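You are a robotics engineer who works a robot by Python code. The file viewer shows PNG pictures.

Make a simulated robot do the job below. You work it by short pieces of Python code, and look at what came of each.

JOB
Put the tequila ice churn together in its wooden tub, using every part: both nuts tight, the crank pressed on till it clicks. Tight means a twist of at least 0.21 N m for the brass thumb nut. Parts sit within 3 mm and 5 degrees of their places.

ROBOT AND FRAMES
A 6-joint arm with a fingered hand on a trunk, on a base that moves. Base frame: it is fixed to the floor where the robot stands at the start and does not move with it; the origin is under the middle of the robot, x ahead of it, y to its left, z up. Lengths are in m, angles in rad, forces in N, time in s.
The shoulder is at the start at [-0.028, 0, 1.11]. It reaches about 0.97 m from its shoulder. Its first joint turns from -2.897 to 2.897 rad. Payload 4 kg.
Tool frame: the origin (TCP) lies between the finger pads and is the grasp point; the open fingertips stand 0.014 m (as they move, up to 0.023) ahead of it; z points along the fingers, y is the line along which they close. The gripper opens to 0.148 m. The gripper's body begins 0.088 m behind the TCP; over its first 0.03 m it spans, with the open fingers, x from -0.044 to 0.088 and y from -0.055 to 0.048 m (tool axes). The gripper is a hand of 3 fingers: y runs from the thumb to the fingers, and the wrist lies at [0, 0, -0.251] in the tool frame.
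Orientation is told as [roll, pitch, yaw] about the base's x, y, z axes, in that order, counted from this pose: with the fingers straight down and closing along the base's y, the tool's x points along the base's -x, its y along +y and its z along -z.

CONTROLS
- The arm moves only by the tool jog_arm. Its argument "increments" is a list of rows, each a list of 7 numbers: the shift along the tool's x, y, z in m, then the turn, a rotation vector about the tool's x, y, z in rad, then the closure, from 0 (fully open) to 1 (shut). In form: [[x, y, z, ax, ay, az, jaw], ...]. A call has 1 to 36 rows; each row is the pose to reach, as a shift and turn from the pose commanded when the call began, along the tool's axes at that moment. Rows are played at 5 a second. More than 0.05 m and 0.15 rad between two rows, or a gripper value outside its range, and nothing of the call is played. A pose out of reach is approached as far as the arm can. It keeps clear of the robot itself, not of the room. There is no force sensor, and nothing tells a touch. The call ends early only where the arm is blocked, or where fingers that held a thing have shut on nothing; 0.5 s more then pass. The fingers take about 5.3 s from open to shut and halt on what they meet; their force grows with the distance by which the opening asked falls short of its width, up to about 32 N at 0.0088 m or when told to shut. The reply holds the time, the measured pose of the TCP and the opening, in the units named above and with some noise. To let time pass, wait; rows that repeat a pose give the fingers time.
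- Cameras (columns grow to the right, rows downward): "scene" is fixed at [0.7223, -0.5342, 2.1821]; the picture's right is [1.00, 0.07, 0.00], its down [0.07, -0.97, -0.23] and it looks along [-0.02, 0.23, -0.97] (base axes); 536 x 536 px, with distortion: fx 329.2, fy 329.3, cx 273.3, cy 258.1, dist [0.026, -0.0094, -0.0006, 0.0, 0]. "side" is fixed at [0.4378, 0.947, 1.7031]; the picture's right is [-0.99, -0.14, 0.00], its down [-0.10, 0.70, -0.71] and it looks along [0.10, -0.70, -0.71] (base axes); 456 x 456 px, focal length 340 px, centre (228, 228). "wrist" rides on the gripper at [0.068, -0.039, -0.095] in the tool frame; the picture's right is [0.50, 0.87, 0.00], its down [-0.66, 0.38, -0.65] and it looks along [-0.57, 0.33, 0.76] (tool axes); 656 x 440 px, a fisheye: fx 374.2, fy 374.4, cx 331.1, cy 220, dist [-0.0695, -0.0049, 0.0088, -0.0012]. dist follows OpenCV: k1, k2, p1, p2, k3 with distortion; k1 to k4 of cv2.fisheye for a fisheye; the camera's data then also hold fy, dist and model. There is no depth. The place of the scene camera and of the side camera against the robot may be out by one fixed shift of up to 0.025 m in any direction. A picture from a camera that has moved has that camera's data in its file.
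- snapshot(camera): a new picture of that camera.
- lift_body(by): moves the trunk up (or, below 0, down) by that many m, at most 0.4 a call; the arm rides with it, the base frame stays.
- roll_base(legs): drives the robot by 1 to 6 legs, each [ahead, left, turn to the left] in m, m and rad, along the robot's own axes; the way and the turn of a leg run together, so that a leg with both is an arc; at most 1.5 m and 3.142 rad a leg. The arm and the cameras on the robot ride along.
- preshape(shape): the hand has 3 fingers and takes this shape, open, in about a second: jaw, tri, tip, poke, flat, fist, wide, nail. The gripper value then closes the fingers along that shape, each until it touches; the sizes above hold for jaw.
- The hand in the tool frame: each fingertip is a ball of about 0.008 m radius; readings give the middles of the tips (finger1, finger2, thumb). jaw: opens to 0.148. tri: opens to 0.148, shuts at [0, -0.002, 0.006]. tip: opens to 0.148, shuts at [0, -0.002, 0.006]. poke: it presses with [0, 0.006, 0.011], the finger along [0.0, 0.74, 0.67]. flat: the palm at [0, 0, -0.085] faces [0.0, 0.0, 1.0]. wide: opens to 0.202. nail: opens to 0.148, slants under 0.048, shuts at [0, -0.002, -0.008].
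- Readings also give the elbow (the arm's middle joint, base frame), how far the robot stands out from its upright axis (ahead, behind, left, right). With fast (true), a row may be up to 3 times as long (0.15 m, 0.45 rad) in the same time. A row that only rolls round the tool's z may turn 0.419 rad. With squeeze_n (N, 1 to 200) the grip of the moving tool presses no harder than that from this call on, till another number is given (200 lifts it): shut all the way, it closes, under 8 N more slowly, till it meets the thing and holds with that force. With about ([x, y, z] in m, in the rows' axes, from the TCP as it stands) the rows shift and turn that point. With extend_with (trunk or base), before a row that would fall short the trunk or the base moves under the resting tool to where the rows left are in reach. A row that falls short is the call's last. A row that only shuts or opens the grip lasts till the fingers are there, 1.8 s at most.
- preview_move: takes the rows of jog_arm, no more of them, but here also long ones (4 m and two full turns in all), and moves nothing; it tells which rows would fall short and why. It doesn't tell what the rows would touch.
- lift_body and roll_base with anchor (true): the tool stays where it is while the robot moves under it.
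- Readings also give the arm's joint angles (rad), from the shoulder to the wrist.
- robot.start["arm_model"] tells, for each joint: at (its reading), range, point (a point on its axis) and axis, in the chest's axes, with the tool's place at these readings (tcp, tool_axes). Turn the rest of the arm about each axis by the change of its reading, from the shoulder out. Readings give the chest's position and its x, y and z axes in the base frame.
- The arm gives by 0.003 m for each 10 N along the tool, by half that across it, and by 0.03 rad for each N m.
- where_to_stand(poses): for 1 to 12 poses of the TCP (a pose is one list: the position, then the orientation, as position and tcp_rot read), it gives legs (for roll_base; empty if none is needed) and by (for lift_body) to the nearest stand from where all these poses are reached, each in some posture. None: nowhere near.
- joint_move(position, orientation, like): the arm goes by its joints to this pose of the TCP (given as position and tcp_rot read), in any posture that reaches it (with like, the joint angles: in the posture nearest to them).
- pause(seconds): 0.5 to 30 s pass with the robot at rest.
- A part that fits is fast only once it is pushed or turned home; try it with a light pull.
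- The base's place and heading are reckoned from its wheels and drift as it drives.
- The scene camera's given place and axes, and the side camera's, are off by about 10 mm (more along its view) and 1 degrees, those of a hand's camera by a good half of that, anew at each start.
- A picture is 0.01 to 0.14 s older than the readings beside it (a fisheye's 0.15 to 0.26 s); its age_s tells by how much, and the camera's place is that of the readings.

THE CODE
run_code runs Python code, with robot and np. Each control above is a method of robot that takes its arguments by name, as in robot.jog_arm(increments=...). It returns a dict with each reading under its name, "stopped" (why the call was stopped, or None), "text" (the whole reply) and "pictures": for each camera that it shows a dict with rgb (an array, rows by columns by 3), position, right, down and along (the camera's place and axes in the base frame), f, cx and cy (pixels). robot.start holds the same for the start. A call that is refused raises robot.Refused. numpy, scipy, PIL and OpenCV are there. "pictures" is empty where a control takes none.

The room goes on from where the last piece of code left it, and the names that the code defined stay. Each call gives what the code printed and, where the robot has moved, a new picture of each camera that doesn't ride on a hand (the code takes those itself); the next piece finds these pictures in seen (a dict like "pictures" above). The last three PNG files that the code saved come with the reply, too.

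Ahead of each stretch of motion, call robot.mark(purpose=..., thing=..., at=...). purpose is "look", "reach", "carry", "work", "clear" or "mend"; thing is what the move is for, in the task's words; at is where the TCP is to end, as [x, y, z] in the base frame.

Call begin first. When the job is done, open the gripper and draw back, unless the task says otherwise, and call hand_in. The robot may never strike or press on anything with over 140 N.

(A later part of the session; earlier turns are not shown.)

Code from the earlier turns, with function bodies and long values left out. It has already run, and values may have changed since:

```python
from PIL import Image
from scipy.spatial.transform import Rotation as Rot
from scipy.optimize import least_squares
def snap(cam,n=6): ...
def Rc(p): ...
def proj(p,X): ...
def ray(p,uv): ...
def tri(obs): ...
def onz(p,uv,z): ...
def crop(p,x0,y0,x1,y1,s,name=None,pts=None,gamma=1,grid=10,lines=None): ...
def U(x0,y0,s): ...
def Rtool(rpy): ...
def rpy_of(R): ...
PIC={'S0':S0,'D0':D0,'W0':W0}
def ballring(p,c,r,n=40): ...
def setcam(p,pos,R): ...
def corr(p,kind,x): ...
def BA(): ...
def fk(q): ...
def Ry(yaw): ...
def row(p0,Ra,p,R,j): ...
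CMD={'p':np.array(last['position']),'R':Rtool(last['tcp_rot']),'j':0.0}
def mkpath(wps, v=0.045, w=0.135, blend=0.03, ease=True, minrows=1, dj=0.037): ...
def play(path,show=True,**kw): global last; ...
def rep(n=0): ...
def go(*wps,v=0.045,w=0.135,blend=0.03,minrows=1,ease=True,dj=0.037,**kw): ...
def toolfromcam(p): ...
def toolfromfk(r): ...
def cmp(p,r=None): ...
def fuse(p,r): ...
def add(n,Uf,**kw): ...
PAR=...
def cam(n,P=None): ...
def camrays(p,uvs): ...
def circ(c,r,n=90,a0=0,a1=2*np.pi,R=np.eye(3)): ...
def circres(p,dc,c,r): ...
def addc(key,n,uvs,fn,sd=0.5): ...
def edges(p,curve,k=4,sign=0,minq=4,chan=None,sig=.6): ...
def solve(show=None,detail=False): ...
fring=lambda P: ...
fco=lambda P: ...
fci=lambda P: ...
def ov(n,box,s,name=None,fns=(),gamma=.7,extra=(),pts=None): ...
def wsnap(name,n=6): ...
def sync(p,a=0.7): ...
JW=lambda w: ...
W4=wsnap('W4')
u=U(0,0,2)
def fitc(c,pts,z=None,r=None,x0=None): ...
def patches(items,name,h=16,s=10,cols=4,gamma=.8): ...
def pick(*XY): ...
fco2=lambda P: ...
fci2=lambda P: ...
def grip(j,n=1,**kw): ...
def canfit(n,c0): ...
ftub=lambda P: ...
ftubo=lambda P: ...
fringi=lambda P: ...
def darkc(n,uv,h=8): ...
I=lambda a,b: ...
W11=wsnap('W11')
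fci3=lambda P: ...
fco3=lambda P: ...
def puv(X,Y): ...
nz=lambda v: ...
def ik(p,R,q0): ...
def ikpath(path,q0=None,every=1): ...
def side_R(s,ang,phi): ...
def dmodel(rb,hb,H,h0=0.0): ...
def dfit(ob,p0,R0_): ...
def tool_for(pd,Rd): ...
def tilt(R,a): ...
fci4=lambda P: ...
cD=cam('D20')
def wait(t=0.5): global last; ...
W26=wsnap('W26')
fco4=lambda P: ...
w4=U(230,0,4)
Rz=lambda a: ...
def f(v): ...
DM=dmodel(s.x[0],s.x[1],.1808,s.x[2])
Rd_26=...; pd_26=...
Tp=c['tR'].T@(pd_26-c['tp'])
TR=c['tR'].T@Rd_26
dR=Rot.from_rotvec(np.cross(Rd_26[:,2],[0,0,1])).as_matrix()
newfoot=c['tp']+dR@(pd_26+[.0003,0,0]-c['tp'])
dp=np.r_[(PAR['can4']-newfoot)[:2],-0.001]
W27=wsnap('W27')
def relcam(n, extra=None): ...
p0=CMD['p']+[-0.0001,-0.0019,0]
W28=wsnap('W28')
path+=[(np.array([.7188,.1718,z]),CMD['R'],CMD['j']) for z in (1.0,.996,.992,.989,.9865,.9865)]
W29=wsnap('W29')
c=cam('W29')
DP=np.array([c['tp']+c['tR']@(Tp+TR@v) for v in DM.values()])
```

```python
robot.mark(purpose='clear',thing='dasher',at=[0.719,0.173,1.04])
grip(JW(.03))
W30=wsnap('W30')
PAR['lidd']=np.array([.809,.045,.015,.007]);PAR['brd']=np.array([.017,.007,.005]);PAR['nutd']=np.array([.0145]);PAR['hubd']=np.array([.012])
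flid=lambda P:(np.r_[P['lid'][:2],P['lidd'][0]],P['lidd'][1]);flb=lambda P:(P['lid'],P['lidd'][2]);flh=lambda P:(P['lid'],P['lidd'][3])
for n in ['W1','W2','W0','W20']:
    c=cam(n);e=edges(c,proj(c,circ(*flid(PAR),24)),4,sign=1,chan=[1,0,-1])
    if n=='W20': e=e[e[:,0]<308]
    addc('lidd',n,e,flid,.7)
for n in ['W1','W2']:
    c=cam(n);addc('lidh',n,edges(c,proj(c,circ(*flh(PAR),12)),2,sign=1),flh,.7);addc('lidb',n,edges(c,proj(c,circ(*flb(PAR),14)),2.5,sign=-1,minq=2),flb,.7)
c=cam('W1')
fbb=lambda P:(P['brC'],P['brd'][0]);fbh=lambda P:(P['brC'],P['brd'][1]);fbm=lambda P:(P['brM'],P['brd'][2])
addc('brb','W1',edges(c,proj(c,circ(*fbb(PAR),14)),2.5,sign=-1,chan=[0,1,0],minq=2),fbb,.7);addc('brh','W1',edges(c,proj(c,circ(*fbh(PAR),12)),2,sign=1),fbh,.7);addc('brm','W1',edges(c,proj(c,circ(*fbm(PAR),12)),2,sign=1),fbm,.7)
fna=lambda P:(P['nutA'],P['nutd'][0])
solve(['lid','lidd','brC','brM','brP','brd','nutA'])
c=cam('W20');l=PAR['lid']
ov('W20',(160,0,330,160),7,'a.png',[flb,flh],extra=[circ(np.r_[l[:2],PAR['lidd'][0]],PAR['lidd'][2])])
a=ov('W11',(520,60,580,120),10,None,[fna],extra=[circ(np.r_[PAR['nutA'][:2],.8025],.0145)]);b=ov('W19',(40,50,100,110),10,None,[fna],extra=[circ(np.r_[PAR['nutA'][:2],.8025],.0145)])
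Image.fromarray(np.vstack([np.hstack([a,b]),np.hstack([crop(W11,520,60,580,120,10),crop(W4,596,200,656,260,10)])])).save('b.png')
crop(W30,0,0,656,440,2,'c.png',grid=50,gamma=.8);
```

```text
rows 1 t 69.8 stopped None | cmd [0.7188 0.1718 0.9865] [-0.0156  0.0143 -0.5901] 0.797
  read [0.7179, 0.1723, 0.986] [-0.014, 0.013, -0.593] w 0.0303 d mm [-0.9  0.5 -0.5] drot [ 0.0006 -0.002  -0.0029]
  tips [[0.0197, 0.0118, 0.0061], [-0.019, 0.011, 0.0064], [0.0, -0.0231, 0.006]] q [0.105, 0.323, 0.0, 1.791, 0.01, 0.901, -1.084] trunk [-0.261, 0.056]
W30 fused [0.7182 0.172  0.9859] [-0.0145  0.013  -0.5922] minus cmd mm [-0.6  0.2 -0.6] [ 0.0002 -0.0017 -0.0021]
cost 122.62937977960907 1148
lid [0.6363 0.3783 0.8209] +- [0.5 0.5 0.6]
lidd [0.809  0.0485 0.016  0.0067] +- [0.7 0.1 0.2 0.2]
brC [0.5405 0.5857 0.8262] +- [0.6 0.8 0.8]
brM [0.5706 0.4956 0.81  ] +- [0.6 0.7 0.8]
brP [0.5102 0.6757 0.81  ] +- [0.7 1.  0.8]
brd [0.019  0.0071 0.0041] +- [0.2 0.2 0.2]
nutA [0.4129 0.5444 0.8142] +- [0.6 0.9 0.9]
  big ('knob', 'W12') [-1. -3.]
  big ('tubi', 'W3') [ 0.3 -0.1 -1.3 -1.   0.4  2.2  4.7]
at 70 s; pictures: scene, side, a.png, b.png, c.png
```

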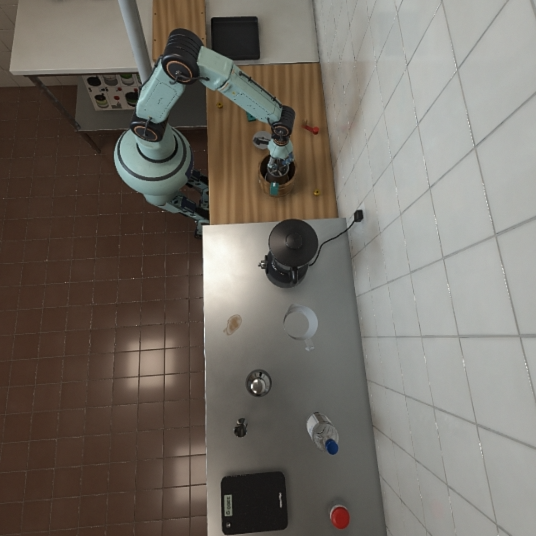

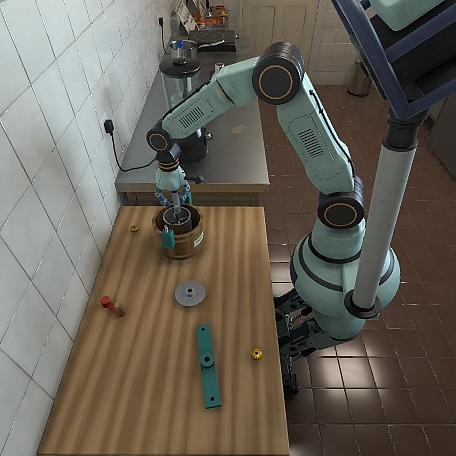

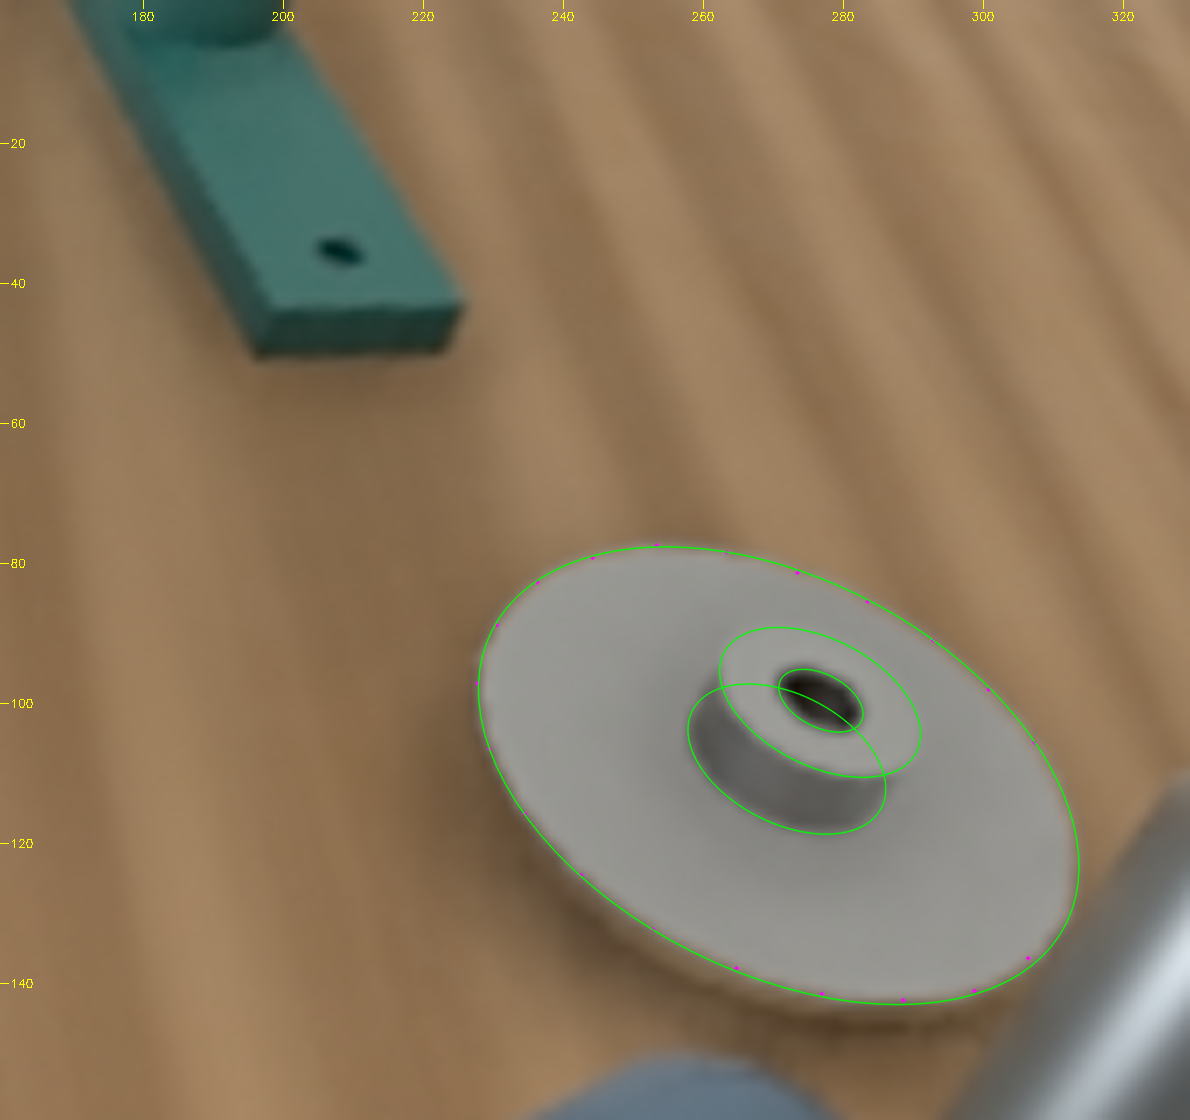

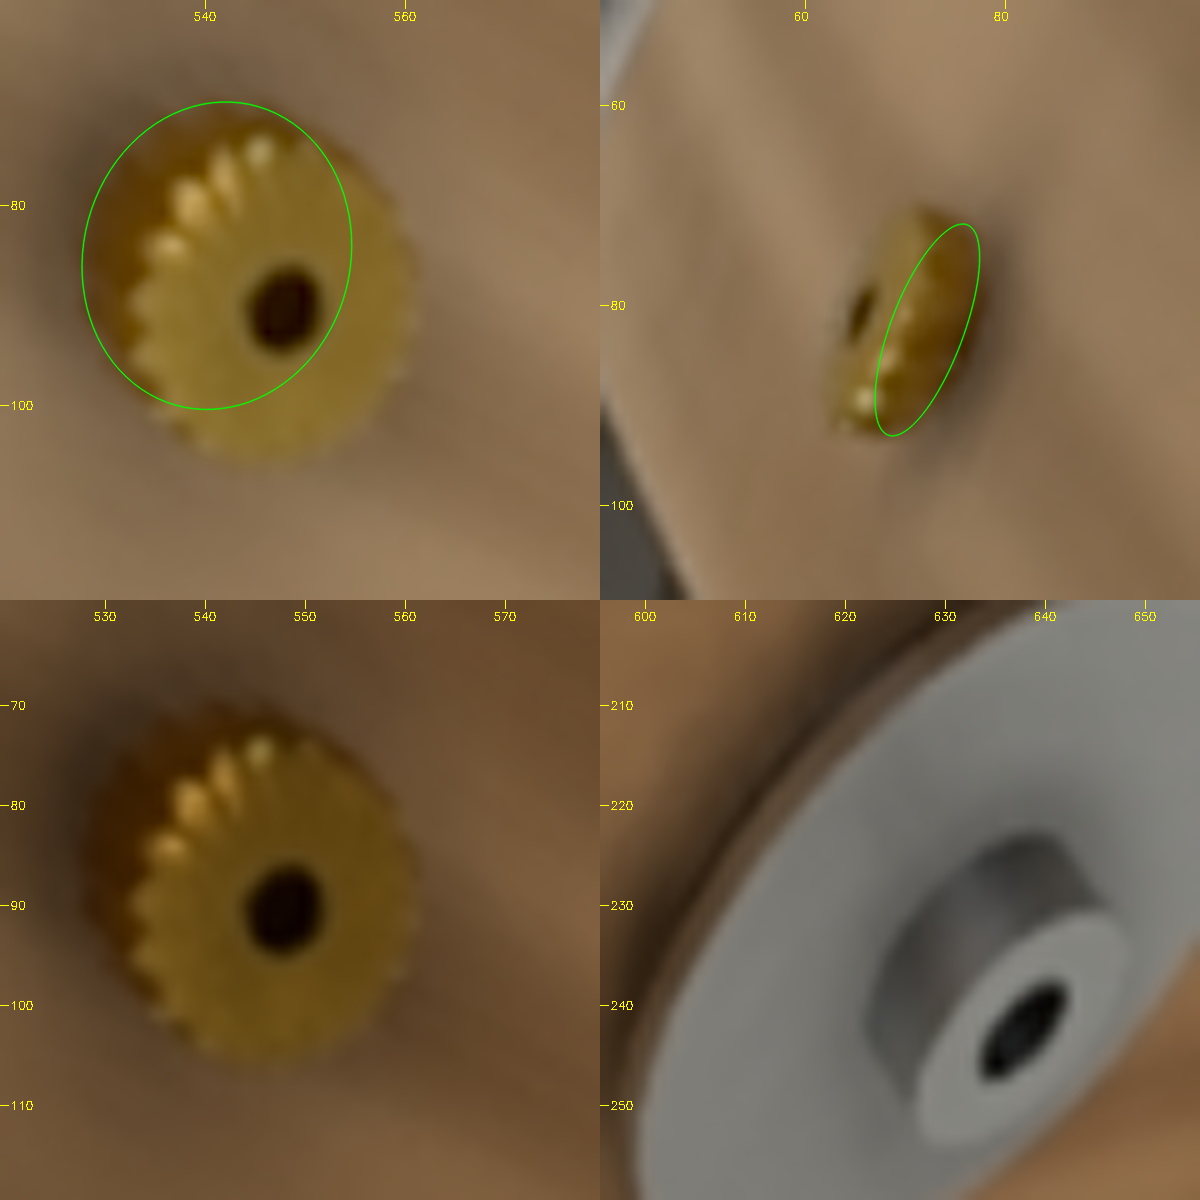

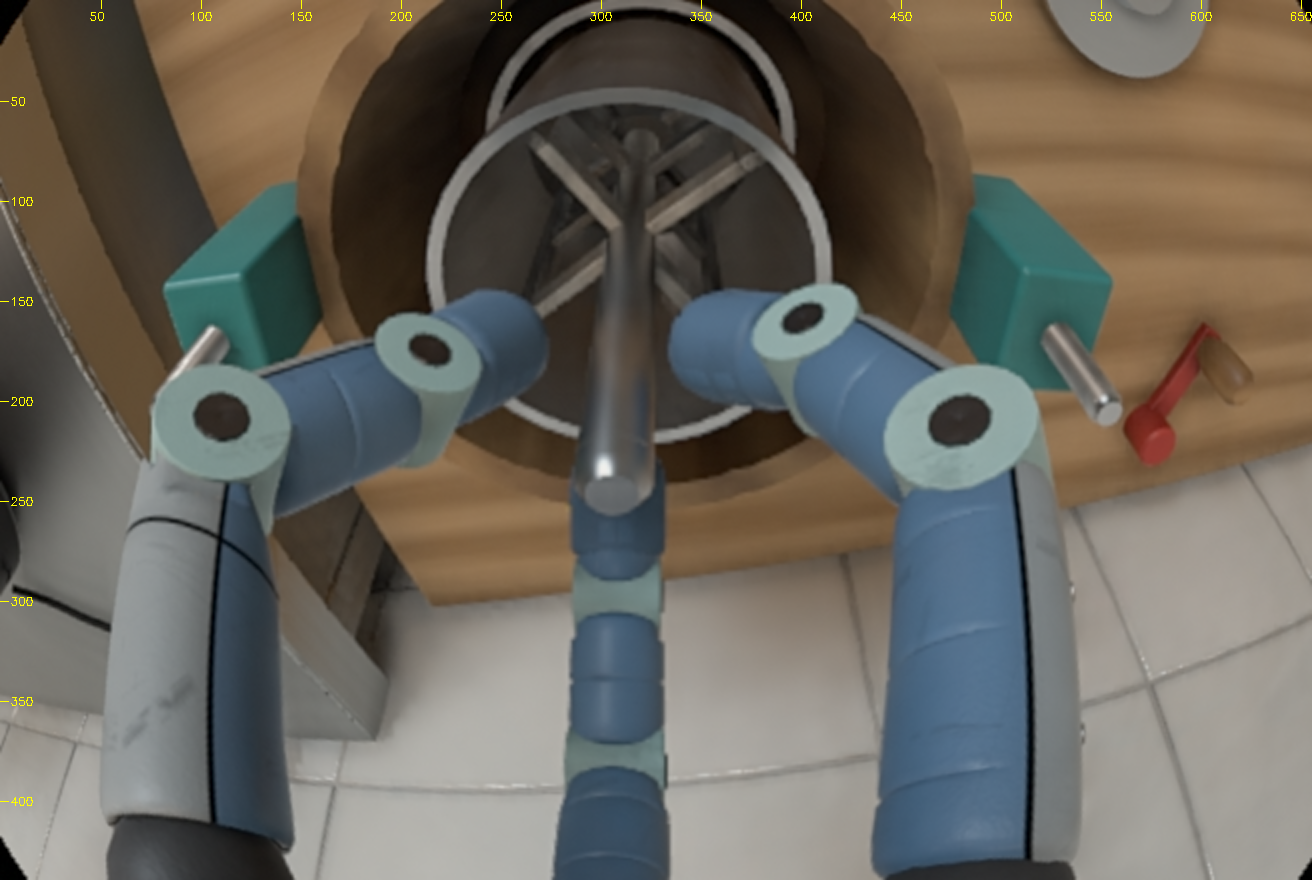

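```python
sync(W30,.7);lx,ly,lz=PAR['lid']
robot.mark(purpose='reach',thing='lid',at=[float(lx),float(ly),0.823])
go(([.7185,.173,1.05],-0.59,JW(.04)),([.655,.335,1.035],None,JW(.05)),([lx,ly,0.93],None,None),([lx,ly,0.85],None,None),v=0.035,blend=0.025)
W31=wsnap('W31');c=cam('W31')
ov('W31',(0,0,656,440),2,'a.png',[flb,flh,flid]);
e=edges(c,proj(c,circ(*flh(PAR),24)),6,sign=1);print(fitc(c,e,z=lz))
e=edges(c,proj(c,circ(*flid(PAR),60)),6,sign=1,chan=[1,0,-1]);e=e[e[:,1]<125];print(fitc(c,e,z=PAR['lidd'][0]),fitc(c,e,r=PAR['lidd'][1],x0=[lx,ly,.809]))
```

```text
rows 14 t 73.1 stopped None | cmd [0.6363 0.3783 0.85  ] [ 0.    0.   -0.59] 0.662
  read [0.6356, 0.3778, 0.8515] [-0.001, 0.002, -0.593] w 0.0506 d mm [-0.7 -0.5  1.5] drot [ 0.0003  0.0022 -0.003 ]
  tips [[0.0292, 0.0153, 0.0061], [-0.0283, 0.017, 0.0052], [-0.0008, -0.0333, 0.0057]] q [-0.368, 0.48, 0.0, 2.065, -0.115, 0.468, -0.504] trunk [-0.261, 0.056]
W31 fused [0.6356 0.3774 0.8505] [-0.0025  0.0028 -0.5931] minus cmd mm [-0.7 -0.9  0.5] [-0.0005  0.0038 -0.0031]
(array([0.6356, 0.3777, 0.8209]), np.float64(0.006985449563703148), np.float64(0.13663516678634097))
(array([0.6359, 0.3778, 0.809 ]), np.float64(0.04820517646943703), np.float64(0.22611472616988507)) (array([0.6364, 0.3777, 0.8082]), np.float64(0.048471560618419715), np.float64(0.22611472635434376))
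at 73 s; pictures: scene, side, a.png
```

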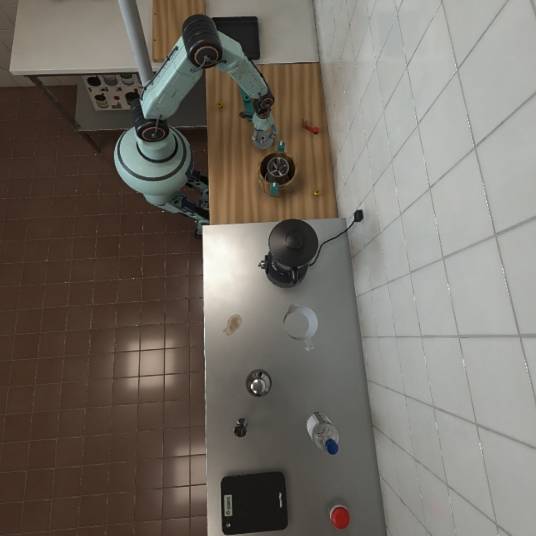

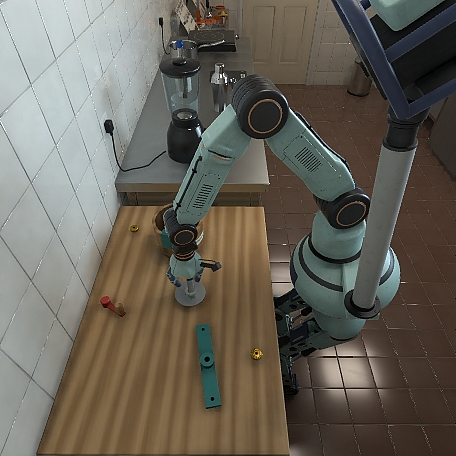

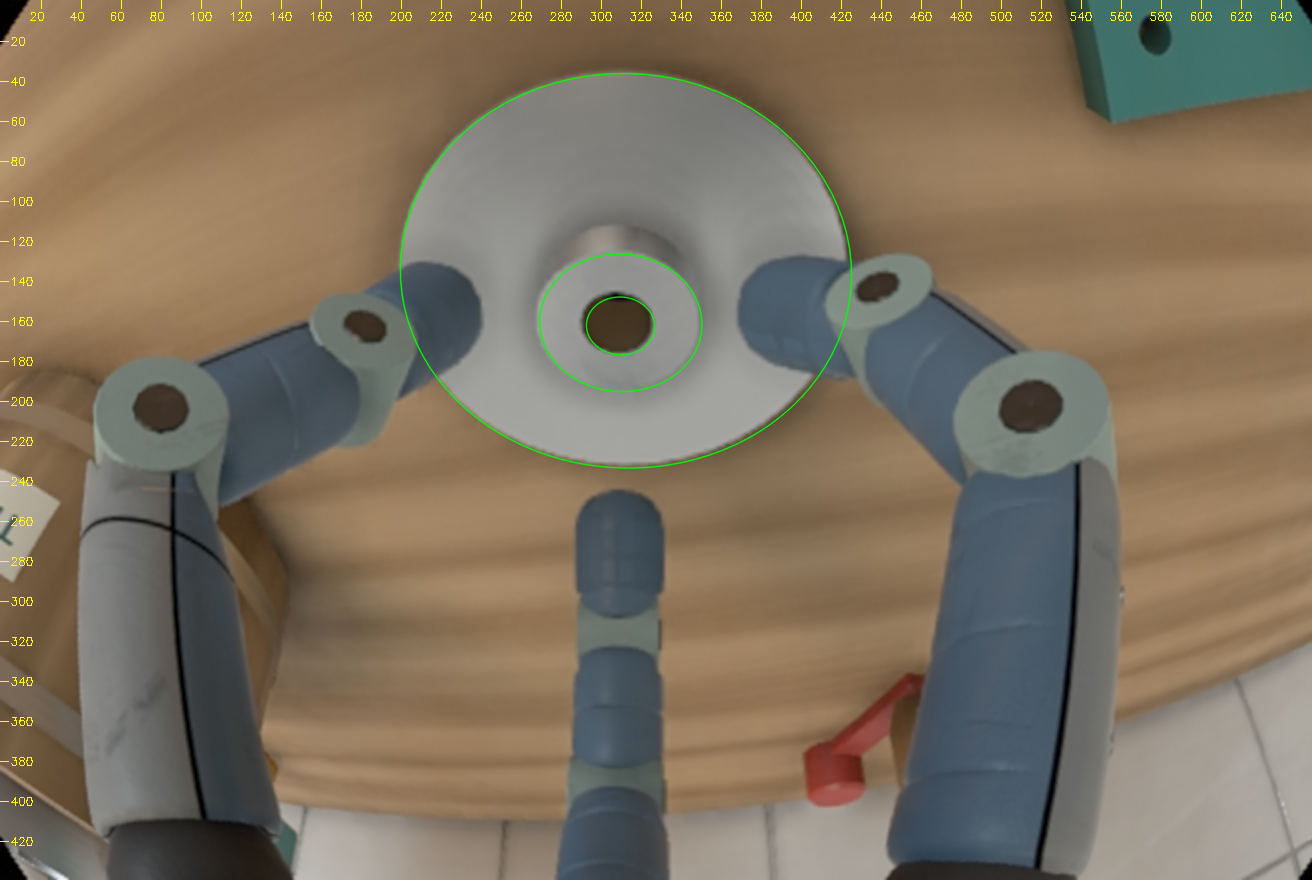

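```python
sync(W31,.7)
path=mkpath([([.6361,.378,0.8228],-0.59,JW(.044))],v=0.012);path+=[(path[-1][0],path[-1][1],JW(.02))]
play(path,squeeze_n=12)
W32=wsnap('W32');c=cam('W32')
def holefit(n,r,guess,k=10,Rtoolframe=True):
    c=cam(n);cc=np.array(guess)
    for kk in (k,3):
        e=edges(c,proj(c,circ(cc,r,30)),kk,sign=1);cc,_,rm=fitc(c,e,r=r,x0=cc)
    return cc,rm
def lidfit(n,guess):
    # lid pose from hole, boss top edge and the near rim of the disc
    c=cam(n);p=np.array(guess);R=np.eye(3)
    for kk in (7,3):
        E=[]
        e=edges(c,proj(c,circ(p,.007,30,R=R)),kk,sign=1);E.append((e,0,.007))
        e=edges(c,proj(c,circ(p-.012*R[:,2],.0483,90,R=R)),kk,sign=0,minq=3);e=e[e[:,1]<125];E.append((e,-.012,.0483))
        D=[(camrays(c,e),z,r) for e,z,r in E]
        def f(v):
            Rr=Rot.from_rotvec([v[3],v[4],0]).as_matrix();q=setcam(c,Rr.T@(c['position']-v[:3]),Rc(c)@Rr)
            return np.concatenate([circres(q,dc,np.array([0,0,z]),r) for dc,z,r in D]+[v[3:5]/.03])
        s=least_squares(f,np.r_[p,0,0],loss='soft_l1',f_scale=.5,x_scale=.001);p=s.x[:3];R=Rot.from_rotvec([s.x[3],s.x[4],0]).as_matrix()
    print(n,'lid',p,'tilt',s.x[3:],'tool',c['tR'].T@(p-c['tp']),np.sqrt(np.mean(s.fun**2)));return p,R,np.vstack([e for e,_,_ in E])
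pl,Rl,e=lidfit('W32',PAR['lid'])
crop(W32,0,0,656,440,2,'a.png',grid=50,gamma=.8,pts=e);
```

```text
rows 5 t 74.7 stopped None | cmd [0.6361 0.378  0.8228] [ 0.    0.   -0.59] 0.865
  read [0.6363, 0.3783, 0.8244] [-0.004, 0.001, -0.591] w 0.0343 d mm [0.2 0.3 1.6] drot [-0.0028  0.0031 -0.001 ]
  tips [[0.0176, 0.01, 0.0042], [-0.0167, 0.0103, 0.005], [0.0001, -0.022, 0.0045]] q [-0.367, 0.545, 0.0, 2.056, -0.133, 0.414, -0.489] trunk [-0.261, 0.056]
W32 fused [0.6362 0.3778 0.8236] [-0.0049  0.0018 -0.5911] minus cmd mm [ 0.1 -0.2  0.8] [-0.0031  0.0043 -0.0011]
W32 lid [0.6366 0.378  0.8196] tilt [-0.0034 -0.0082] tool [-0.0003  0.0004  0.004 ] 0.5241092384802797
at 75 s; pictures: scene, side, a.png
```

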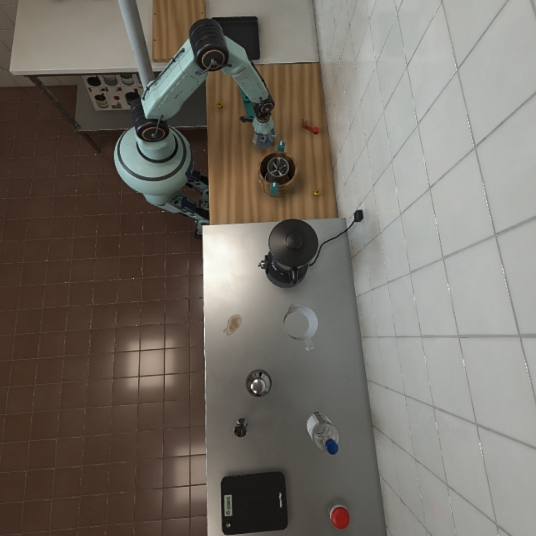

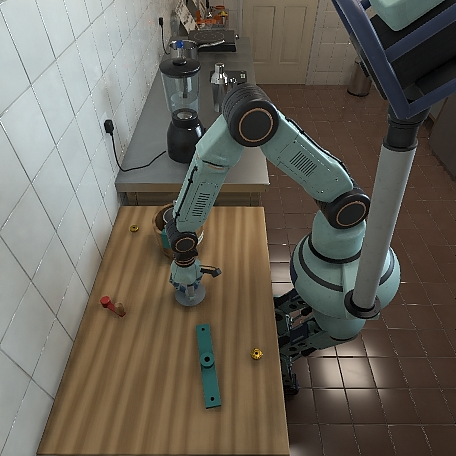

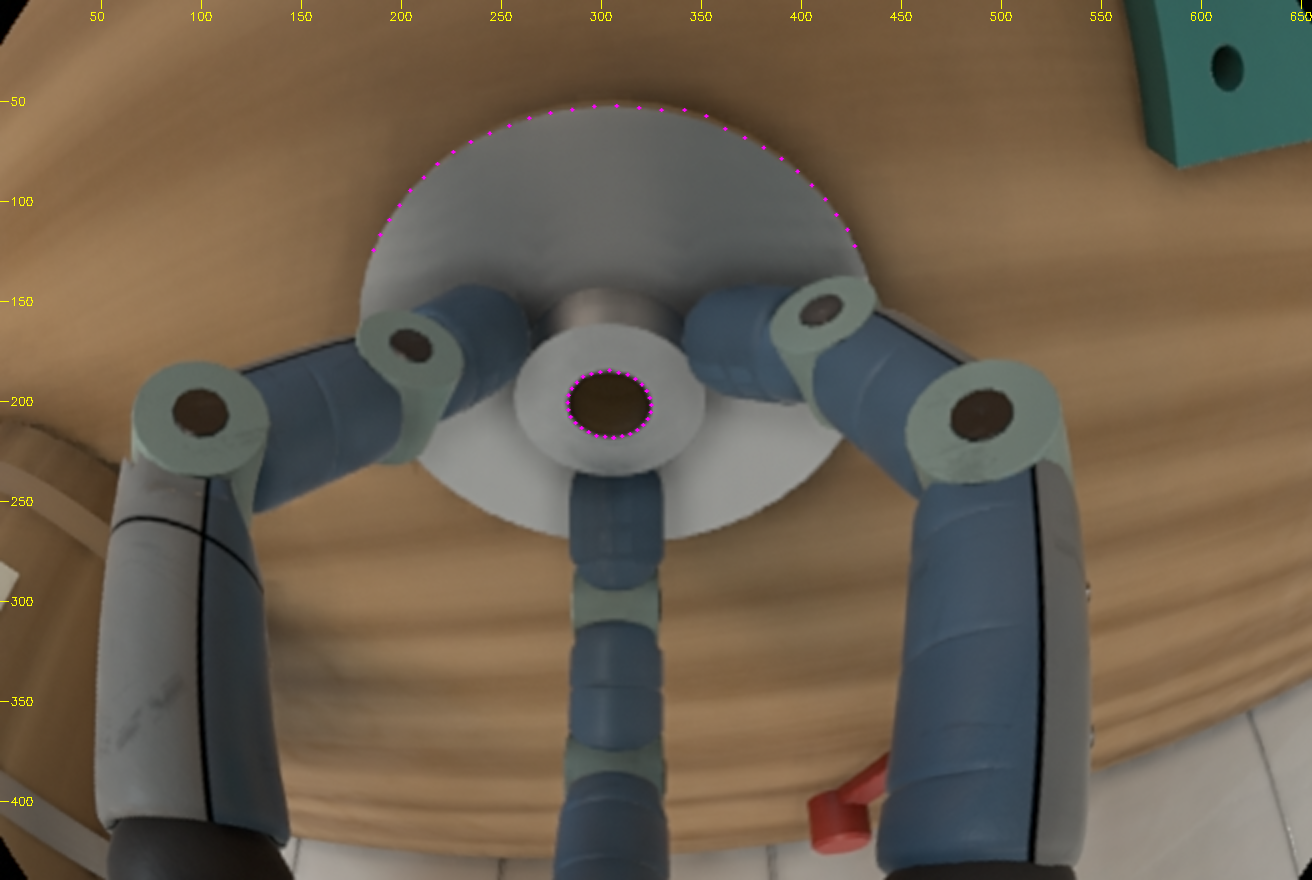

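```python
p0=CMD['p'].copy();R_=CMD['R']
play([(p0,R_,JW(.036)),(p0-[0,0,.0032],R_,JW(.036)),(p0-[0,0,.0032],R_,JW(.02))],squeeze_n=12)
W33=wsnap('W33');c=cam('W33')
pl,Rl,e=lidfit('W33',pl)
crop(W33,0,0,656,440,2,'a.png',grid=50,gamma=.8,pts=e);
```

```text
rows 3 t 75.8 stopped None | cmd [0.6361 0.378  0.8196] [ 0.    0.   -0.59] 0.865
  read [0.6365, 0.3786, 0.8246] [-0.007, 0.003, -0.592] w 0.033 d mm [0.4 0.6 5. ] drot [-0.0041  0.0064 -0.002 ]
  tips [[0.0176, 0.01, 0.0042], [-0.0171, 0.009, 0.0041], [0.0001, -0.022, 0.0052]] q [-0.368, 0.546, 0.0, 2.053, -0.136, 0.417, -0.485] trunk [-0.261, 0.056]
W33 fused [0.6364 0.3782 0.8241] [-0.0068  0.002  -0.5914] minus cmd mm [0.3 0.2 4.5] [-0.0045  0.0054 -0.0014]
W33 lid [0.6366 0.378  0.8208] tilt [ 0.0003 -0.0068] tool [-0.0003 -0.      0.0033] 0.46530897353904616
at 76 s; pictures: scene, side, a.png
```

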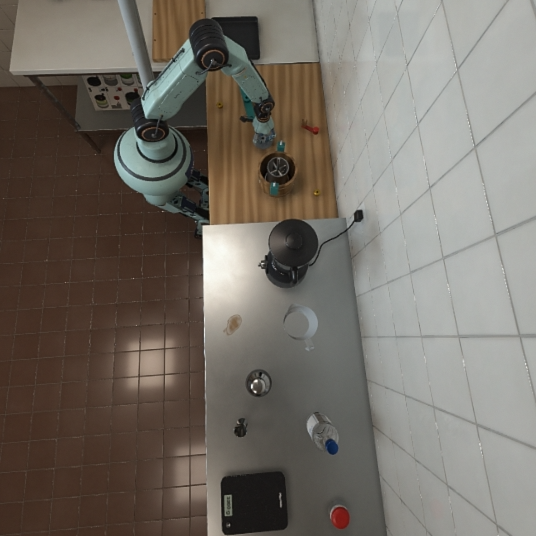

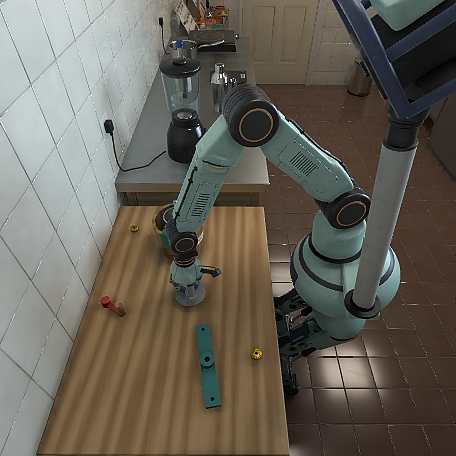

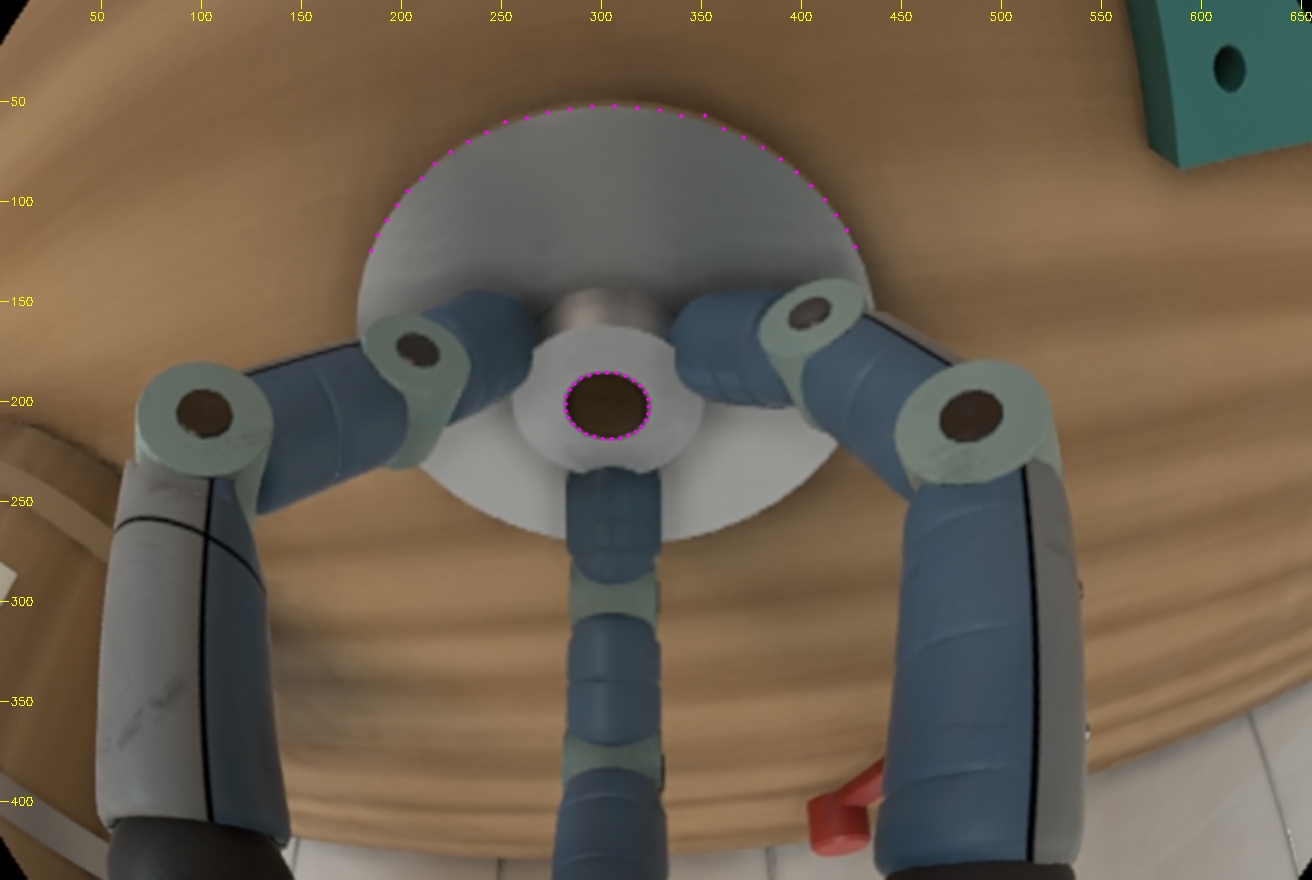

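```python
robot.mark(purpose='carry',thing='lid',at=[0.719,0.173,0.958])
go(([.6361,.378,0.838],-0.59,None),v=0.006)
W34=wsnap('W34');c=cam('W34')
pl,Rl,e=lidfit('W34',c['tp']-[0,0,.0035])
crop(W34,0,0,656,440,2,'a.png',grid=50,gamma=.8,pts=e);
PIC['D34']=snap('side');crop(PIC['D34'],150,240,230,320,12,'c.png',gamma=.8);
```

```text
rows 5 t 77.2 stopped None | cmd [0.6361 0.378  0.838 ] [ 0.    0.   -0.59] 0.865
  read [0.6356, 0.3783, 0.8391] [-0.001, 0.002, -0.592] w 0.0317 d mm [-0.5  0.3  1.1] drot [ 0.0003  0.0022 -0.002 ]
  tips [[0.0182, 0.0105, 0.004], [-0.0171, 0.009, 0.0041], [0.0001, -0.022, 0.0052]] q [-0.37, 0.508, 0.0, 2.061, -0.122, 0.442, -0.496] trunk [-0.261, 0.056]
W34 fused [0.6368 0.379  0.8385] [-0.0021  0.002  -0.5919] minus cmd mm [0.7 1.  0.5] [-0.0006  0.0028 -0.0019]
W34 lid [0.637  0.3793 0.8351] tilt [ 0.0028 -0.0232] tool [0.     0.0003 0.0034] 0.5910549661467656
at 77 s; pictures: scene, side, a.png, c.png
```

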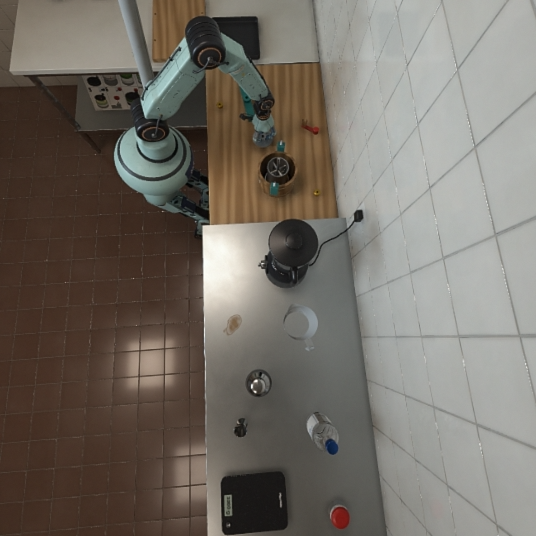

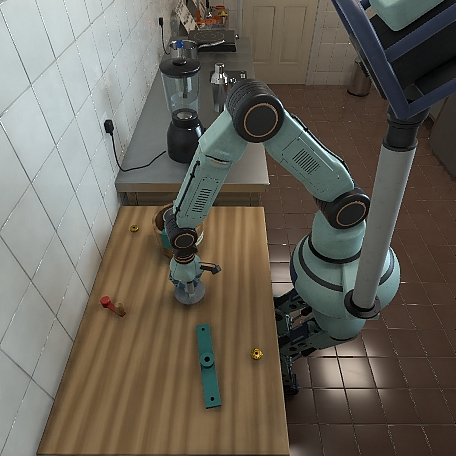

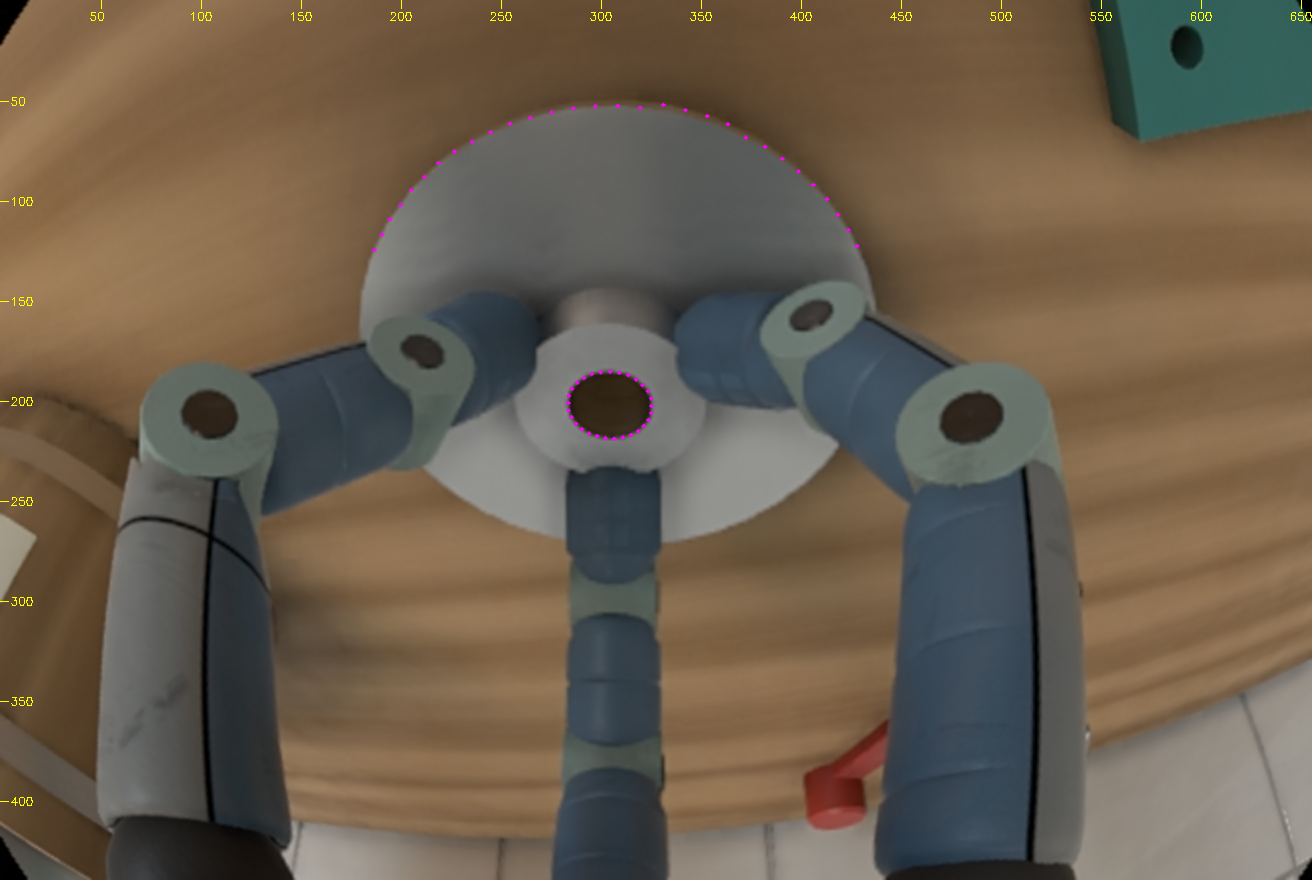

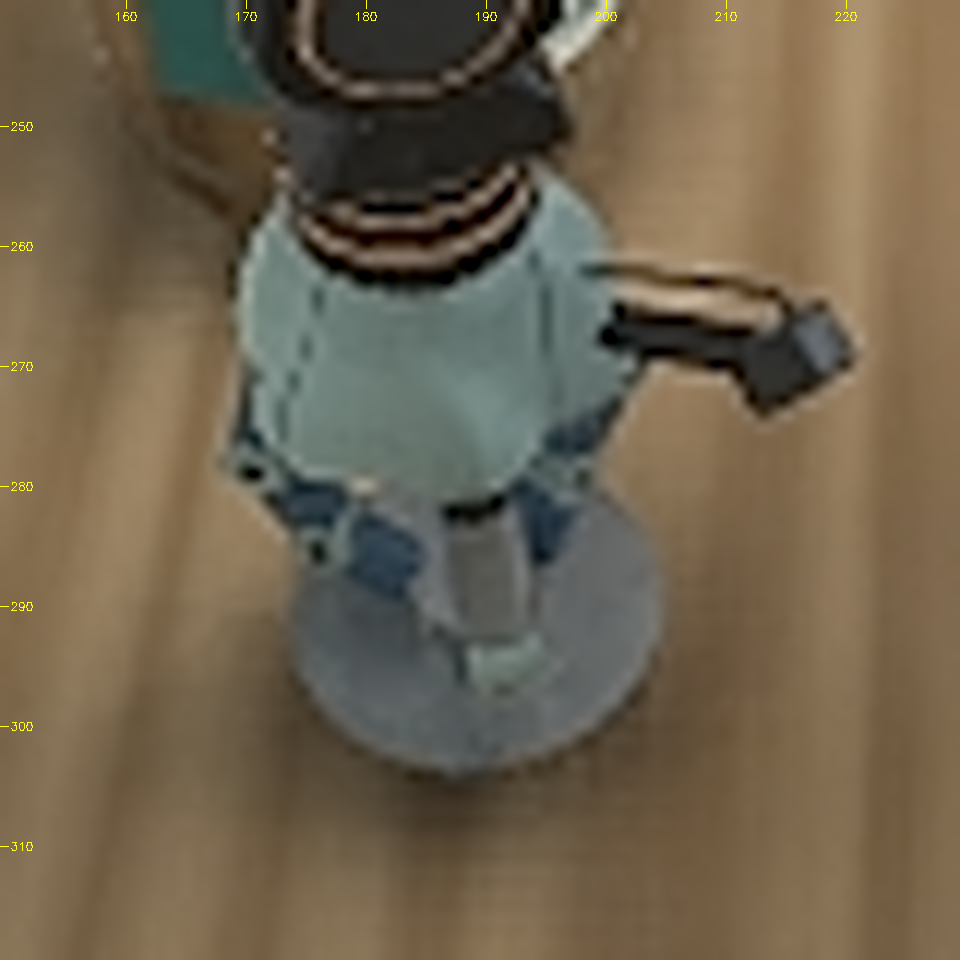

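```python
c=cam('W30')
for z in (1.003,1.004): print(onz(c,u(611,494),z),onz(cam('W29'),w4(974-680,980),z))
sx_,sy_=0.7190,0.1734
sync(W34,.6)
go(([lx,ly,1.045],-0.59,None),([sx_,sy_,1.052],None,None),([sx_,sy_,1.033],None,None),v=0.03,blend=0.04)
W35=wsnap('W35');c=cam('W35')
pl,Rl,e=lidfit('W35',c['tp']-[0,0,.0035])
crop(W35,0,0,656,440,2,'a.png',grid=50,gamma=.8,pts=np.vstack([e,proj(c,[PAR['studP'],PAR['studM']])]))
PIC['D35']=snap('side');crop(PIC['D35'],140,160,220,240,12,'c.png',gamma=.8);
```

```text
[0.7191 0.1735 1.003 ] [0.7195 0.1736 1.003 ]
[0.7182 0.1737 1.004 ] [0.7186 0.1738 1.004 ]
rows 17 t 81.1 stopped None | cmd [0.719  0.1734 1.033 ] [ 0.    0.   -0.59] 0.865
  read [0.7193, 0.1747, 1.0347] [0.0, 0.002, -0.582] w 0.0312 d mm [0.3 1.3 1.7] drot [0.0011 0.0017 0.008 ]
  tips [[0.0178, 0.01, 0.0044], [-0.0158, 0.0085, 0.0051], [0.0001, -0.022, 0.0052]] q [0.106, 0.25, 0.0, 1.754, 0.019, 0.995, -1.098] trunk [-0.261, 0.056]
W35 fused [0.7189 0.1745 1.033 ] [-0.0006  0.0022 -0.5826] minus cmd mm [-0.1  1.1 -0. ] [0.0008 0.0022 0.0074]
W35 lid [0.7182 0.1748 1.0299] tilt [ 0.0133 -0.0226] tool [ 0.0007 -0.      0.0031] 0.726614034380867
at 81 s; pictures: scene, side, a.png, c.png
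```

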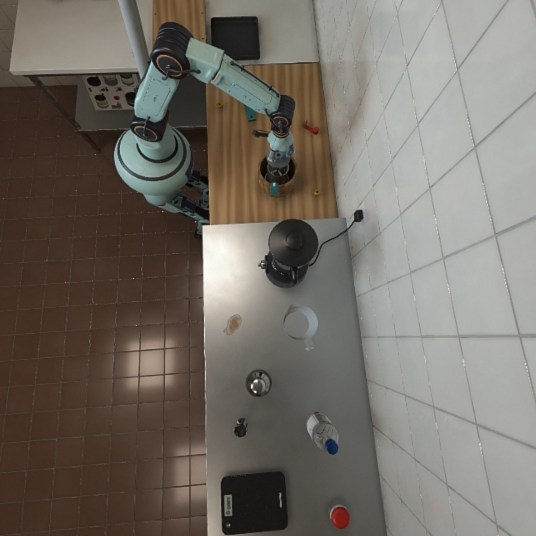

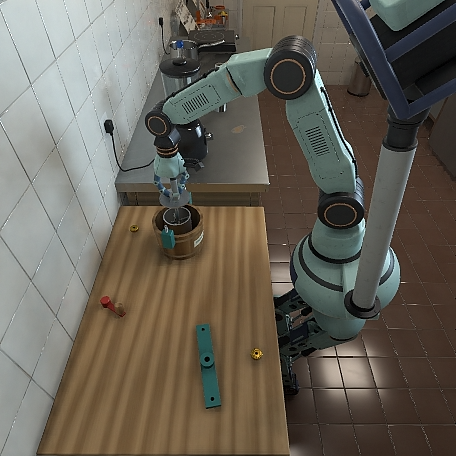

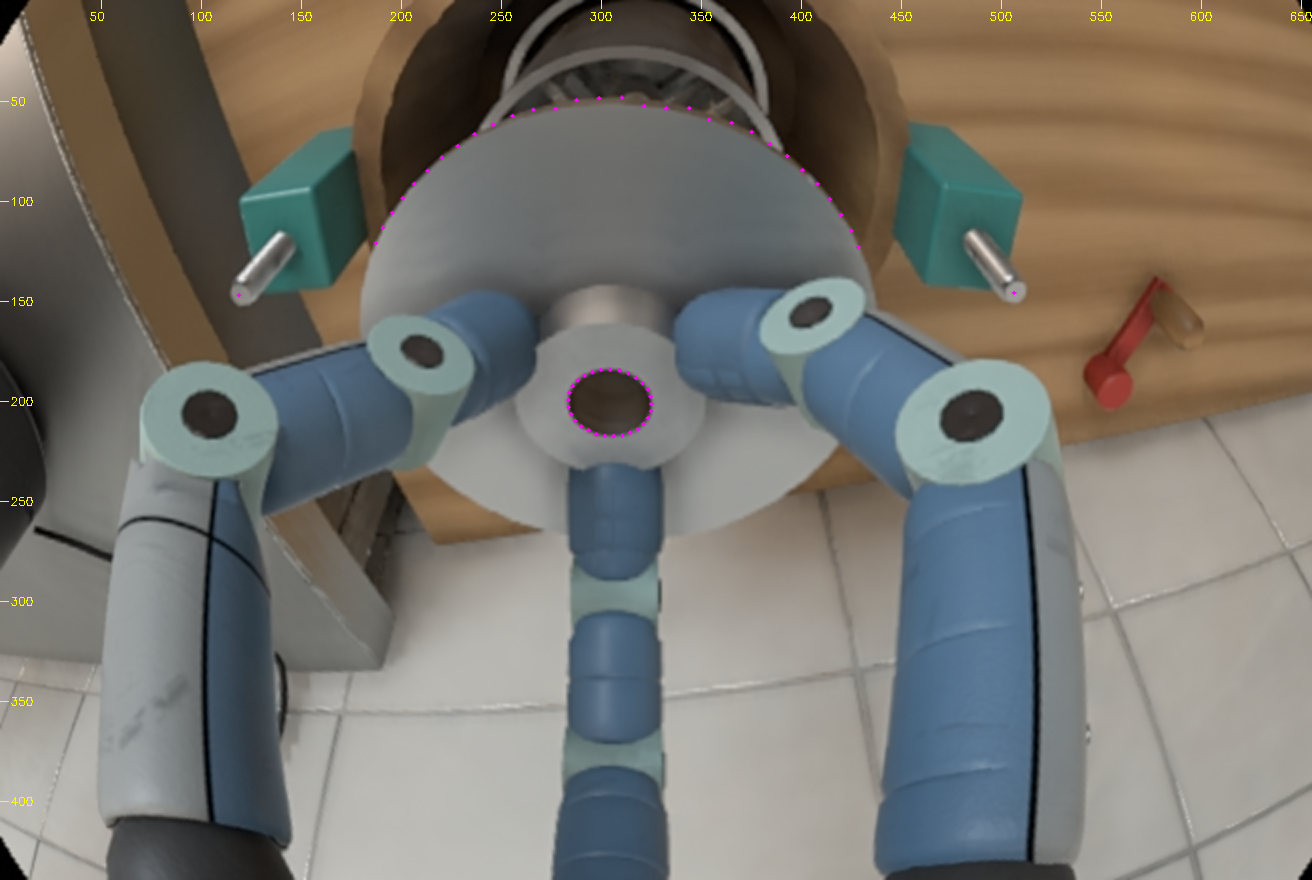

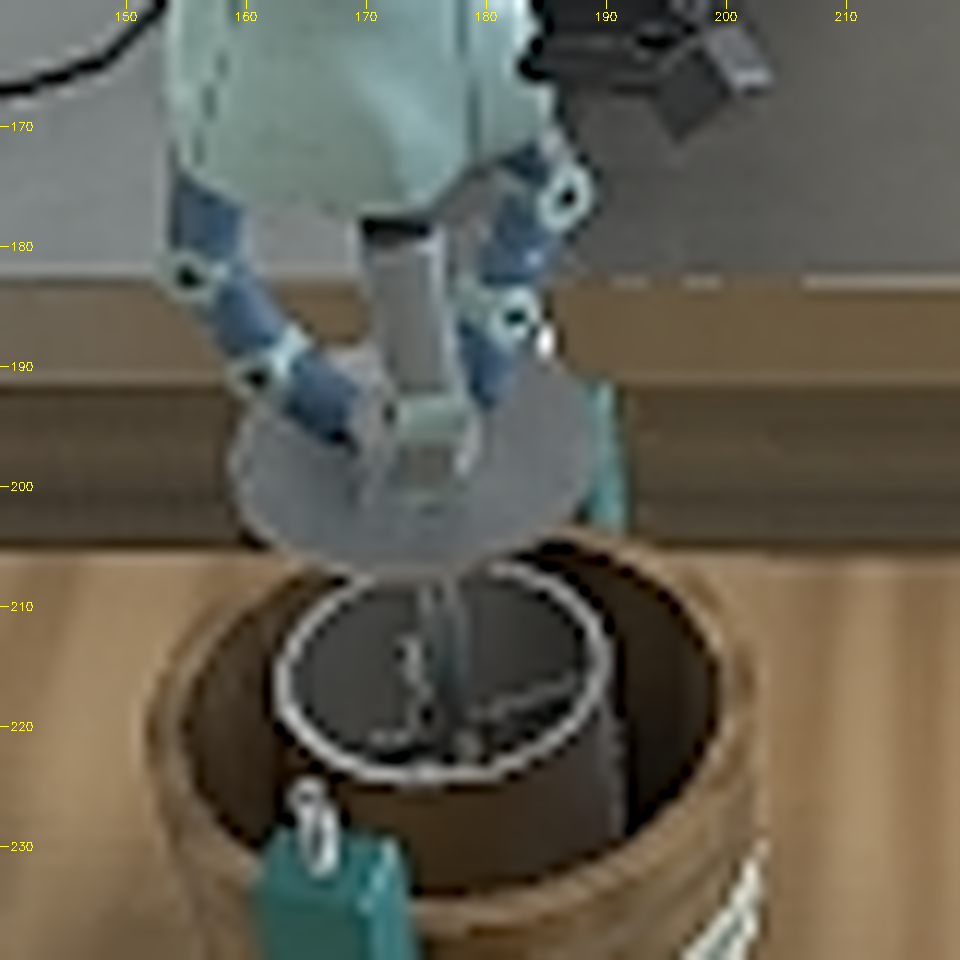

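```python
p0=CMD['p']+[0.0003,-0.0012,0];R_=CMD['R'];j_=CMD['j']
play([(np.r_[p0[:2],z],R_,j_) for z in (1.032,1.029,1.026,1.023,1.020,1.017)])
W36=wsnap('W36');c=cam('W36')
pl,Rl,e=lidfit('W36',c['tp']-[0,0,.0035])
crop(W36,0,0,656,440,2,'a.png',grid=50,gamma=.8,pts=np.vstack([e,proj(c,[PAR['studP'],PAR['studM']])]));
```

```text
rows 6 t 82.6 stopped None | cmd [0.7193 0.1722 1.017 ] [ 0.    0.   -0.59] 0.865
  read [0.7194, 0.1731, 1.0167] [0.0, 0.002, -0.582] w 0.0312 d mm [ 0.1  0.9 -0.3] drot [0.0011 0.0017 0.008 ]
  tips [[0.0178, 0.01, 0.0044], [-0.0158, 0.0085, 0.0051], [0.0001, -0.022, 0.0052]] q [0.106, 0.274, 0.0, 1.768, 0.019, 0.956, -1.098] trunk [-0.261, 0.056]
W36 fused [0.7204 0.1731 1.0166] [-0.0007  0.0017 -0.5831] minus cmd mm [ 1.1  0.9 -0.4] [0.0004 0.0018 0.0069]
W36 lid [0.7201 0.1734 1.0132] tilt [ 0.0136 -0.0095] tool [0.0004 0.0001 0.0034] 0.8080268255346075
at 83 s; pictures: scene, side, a.png
```

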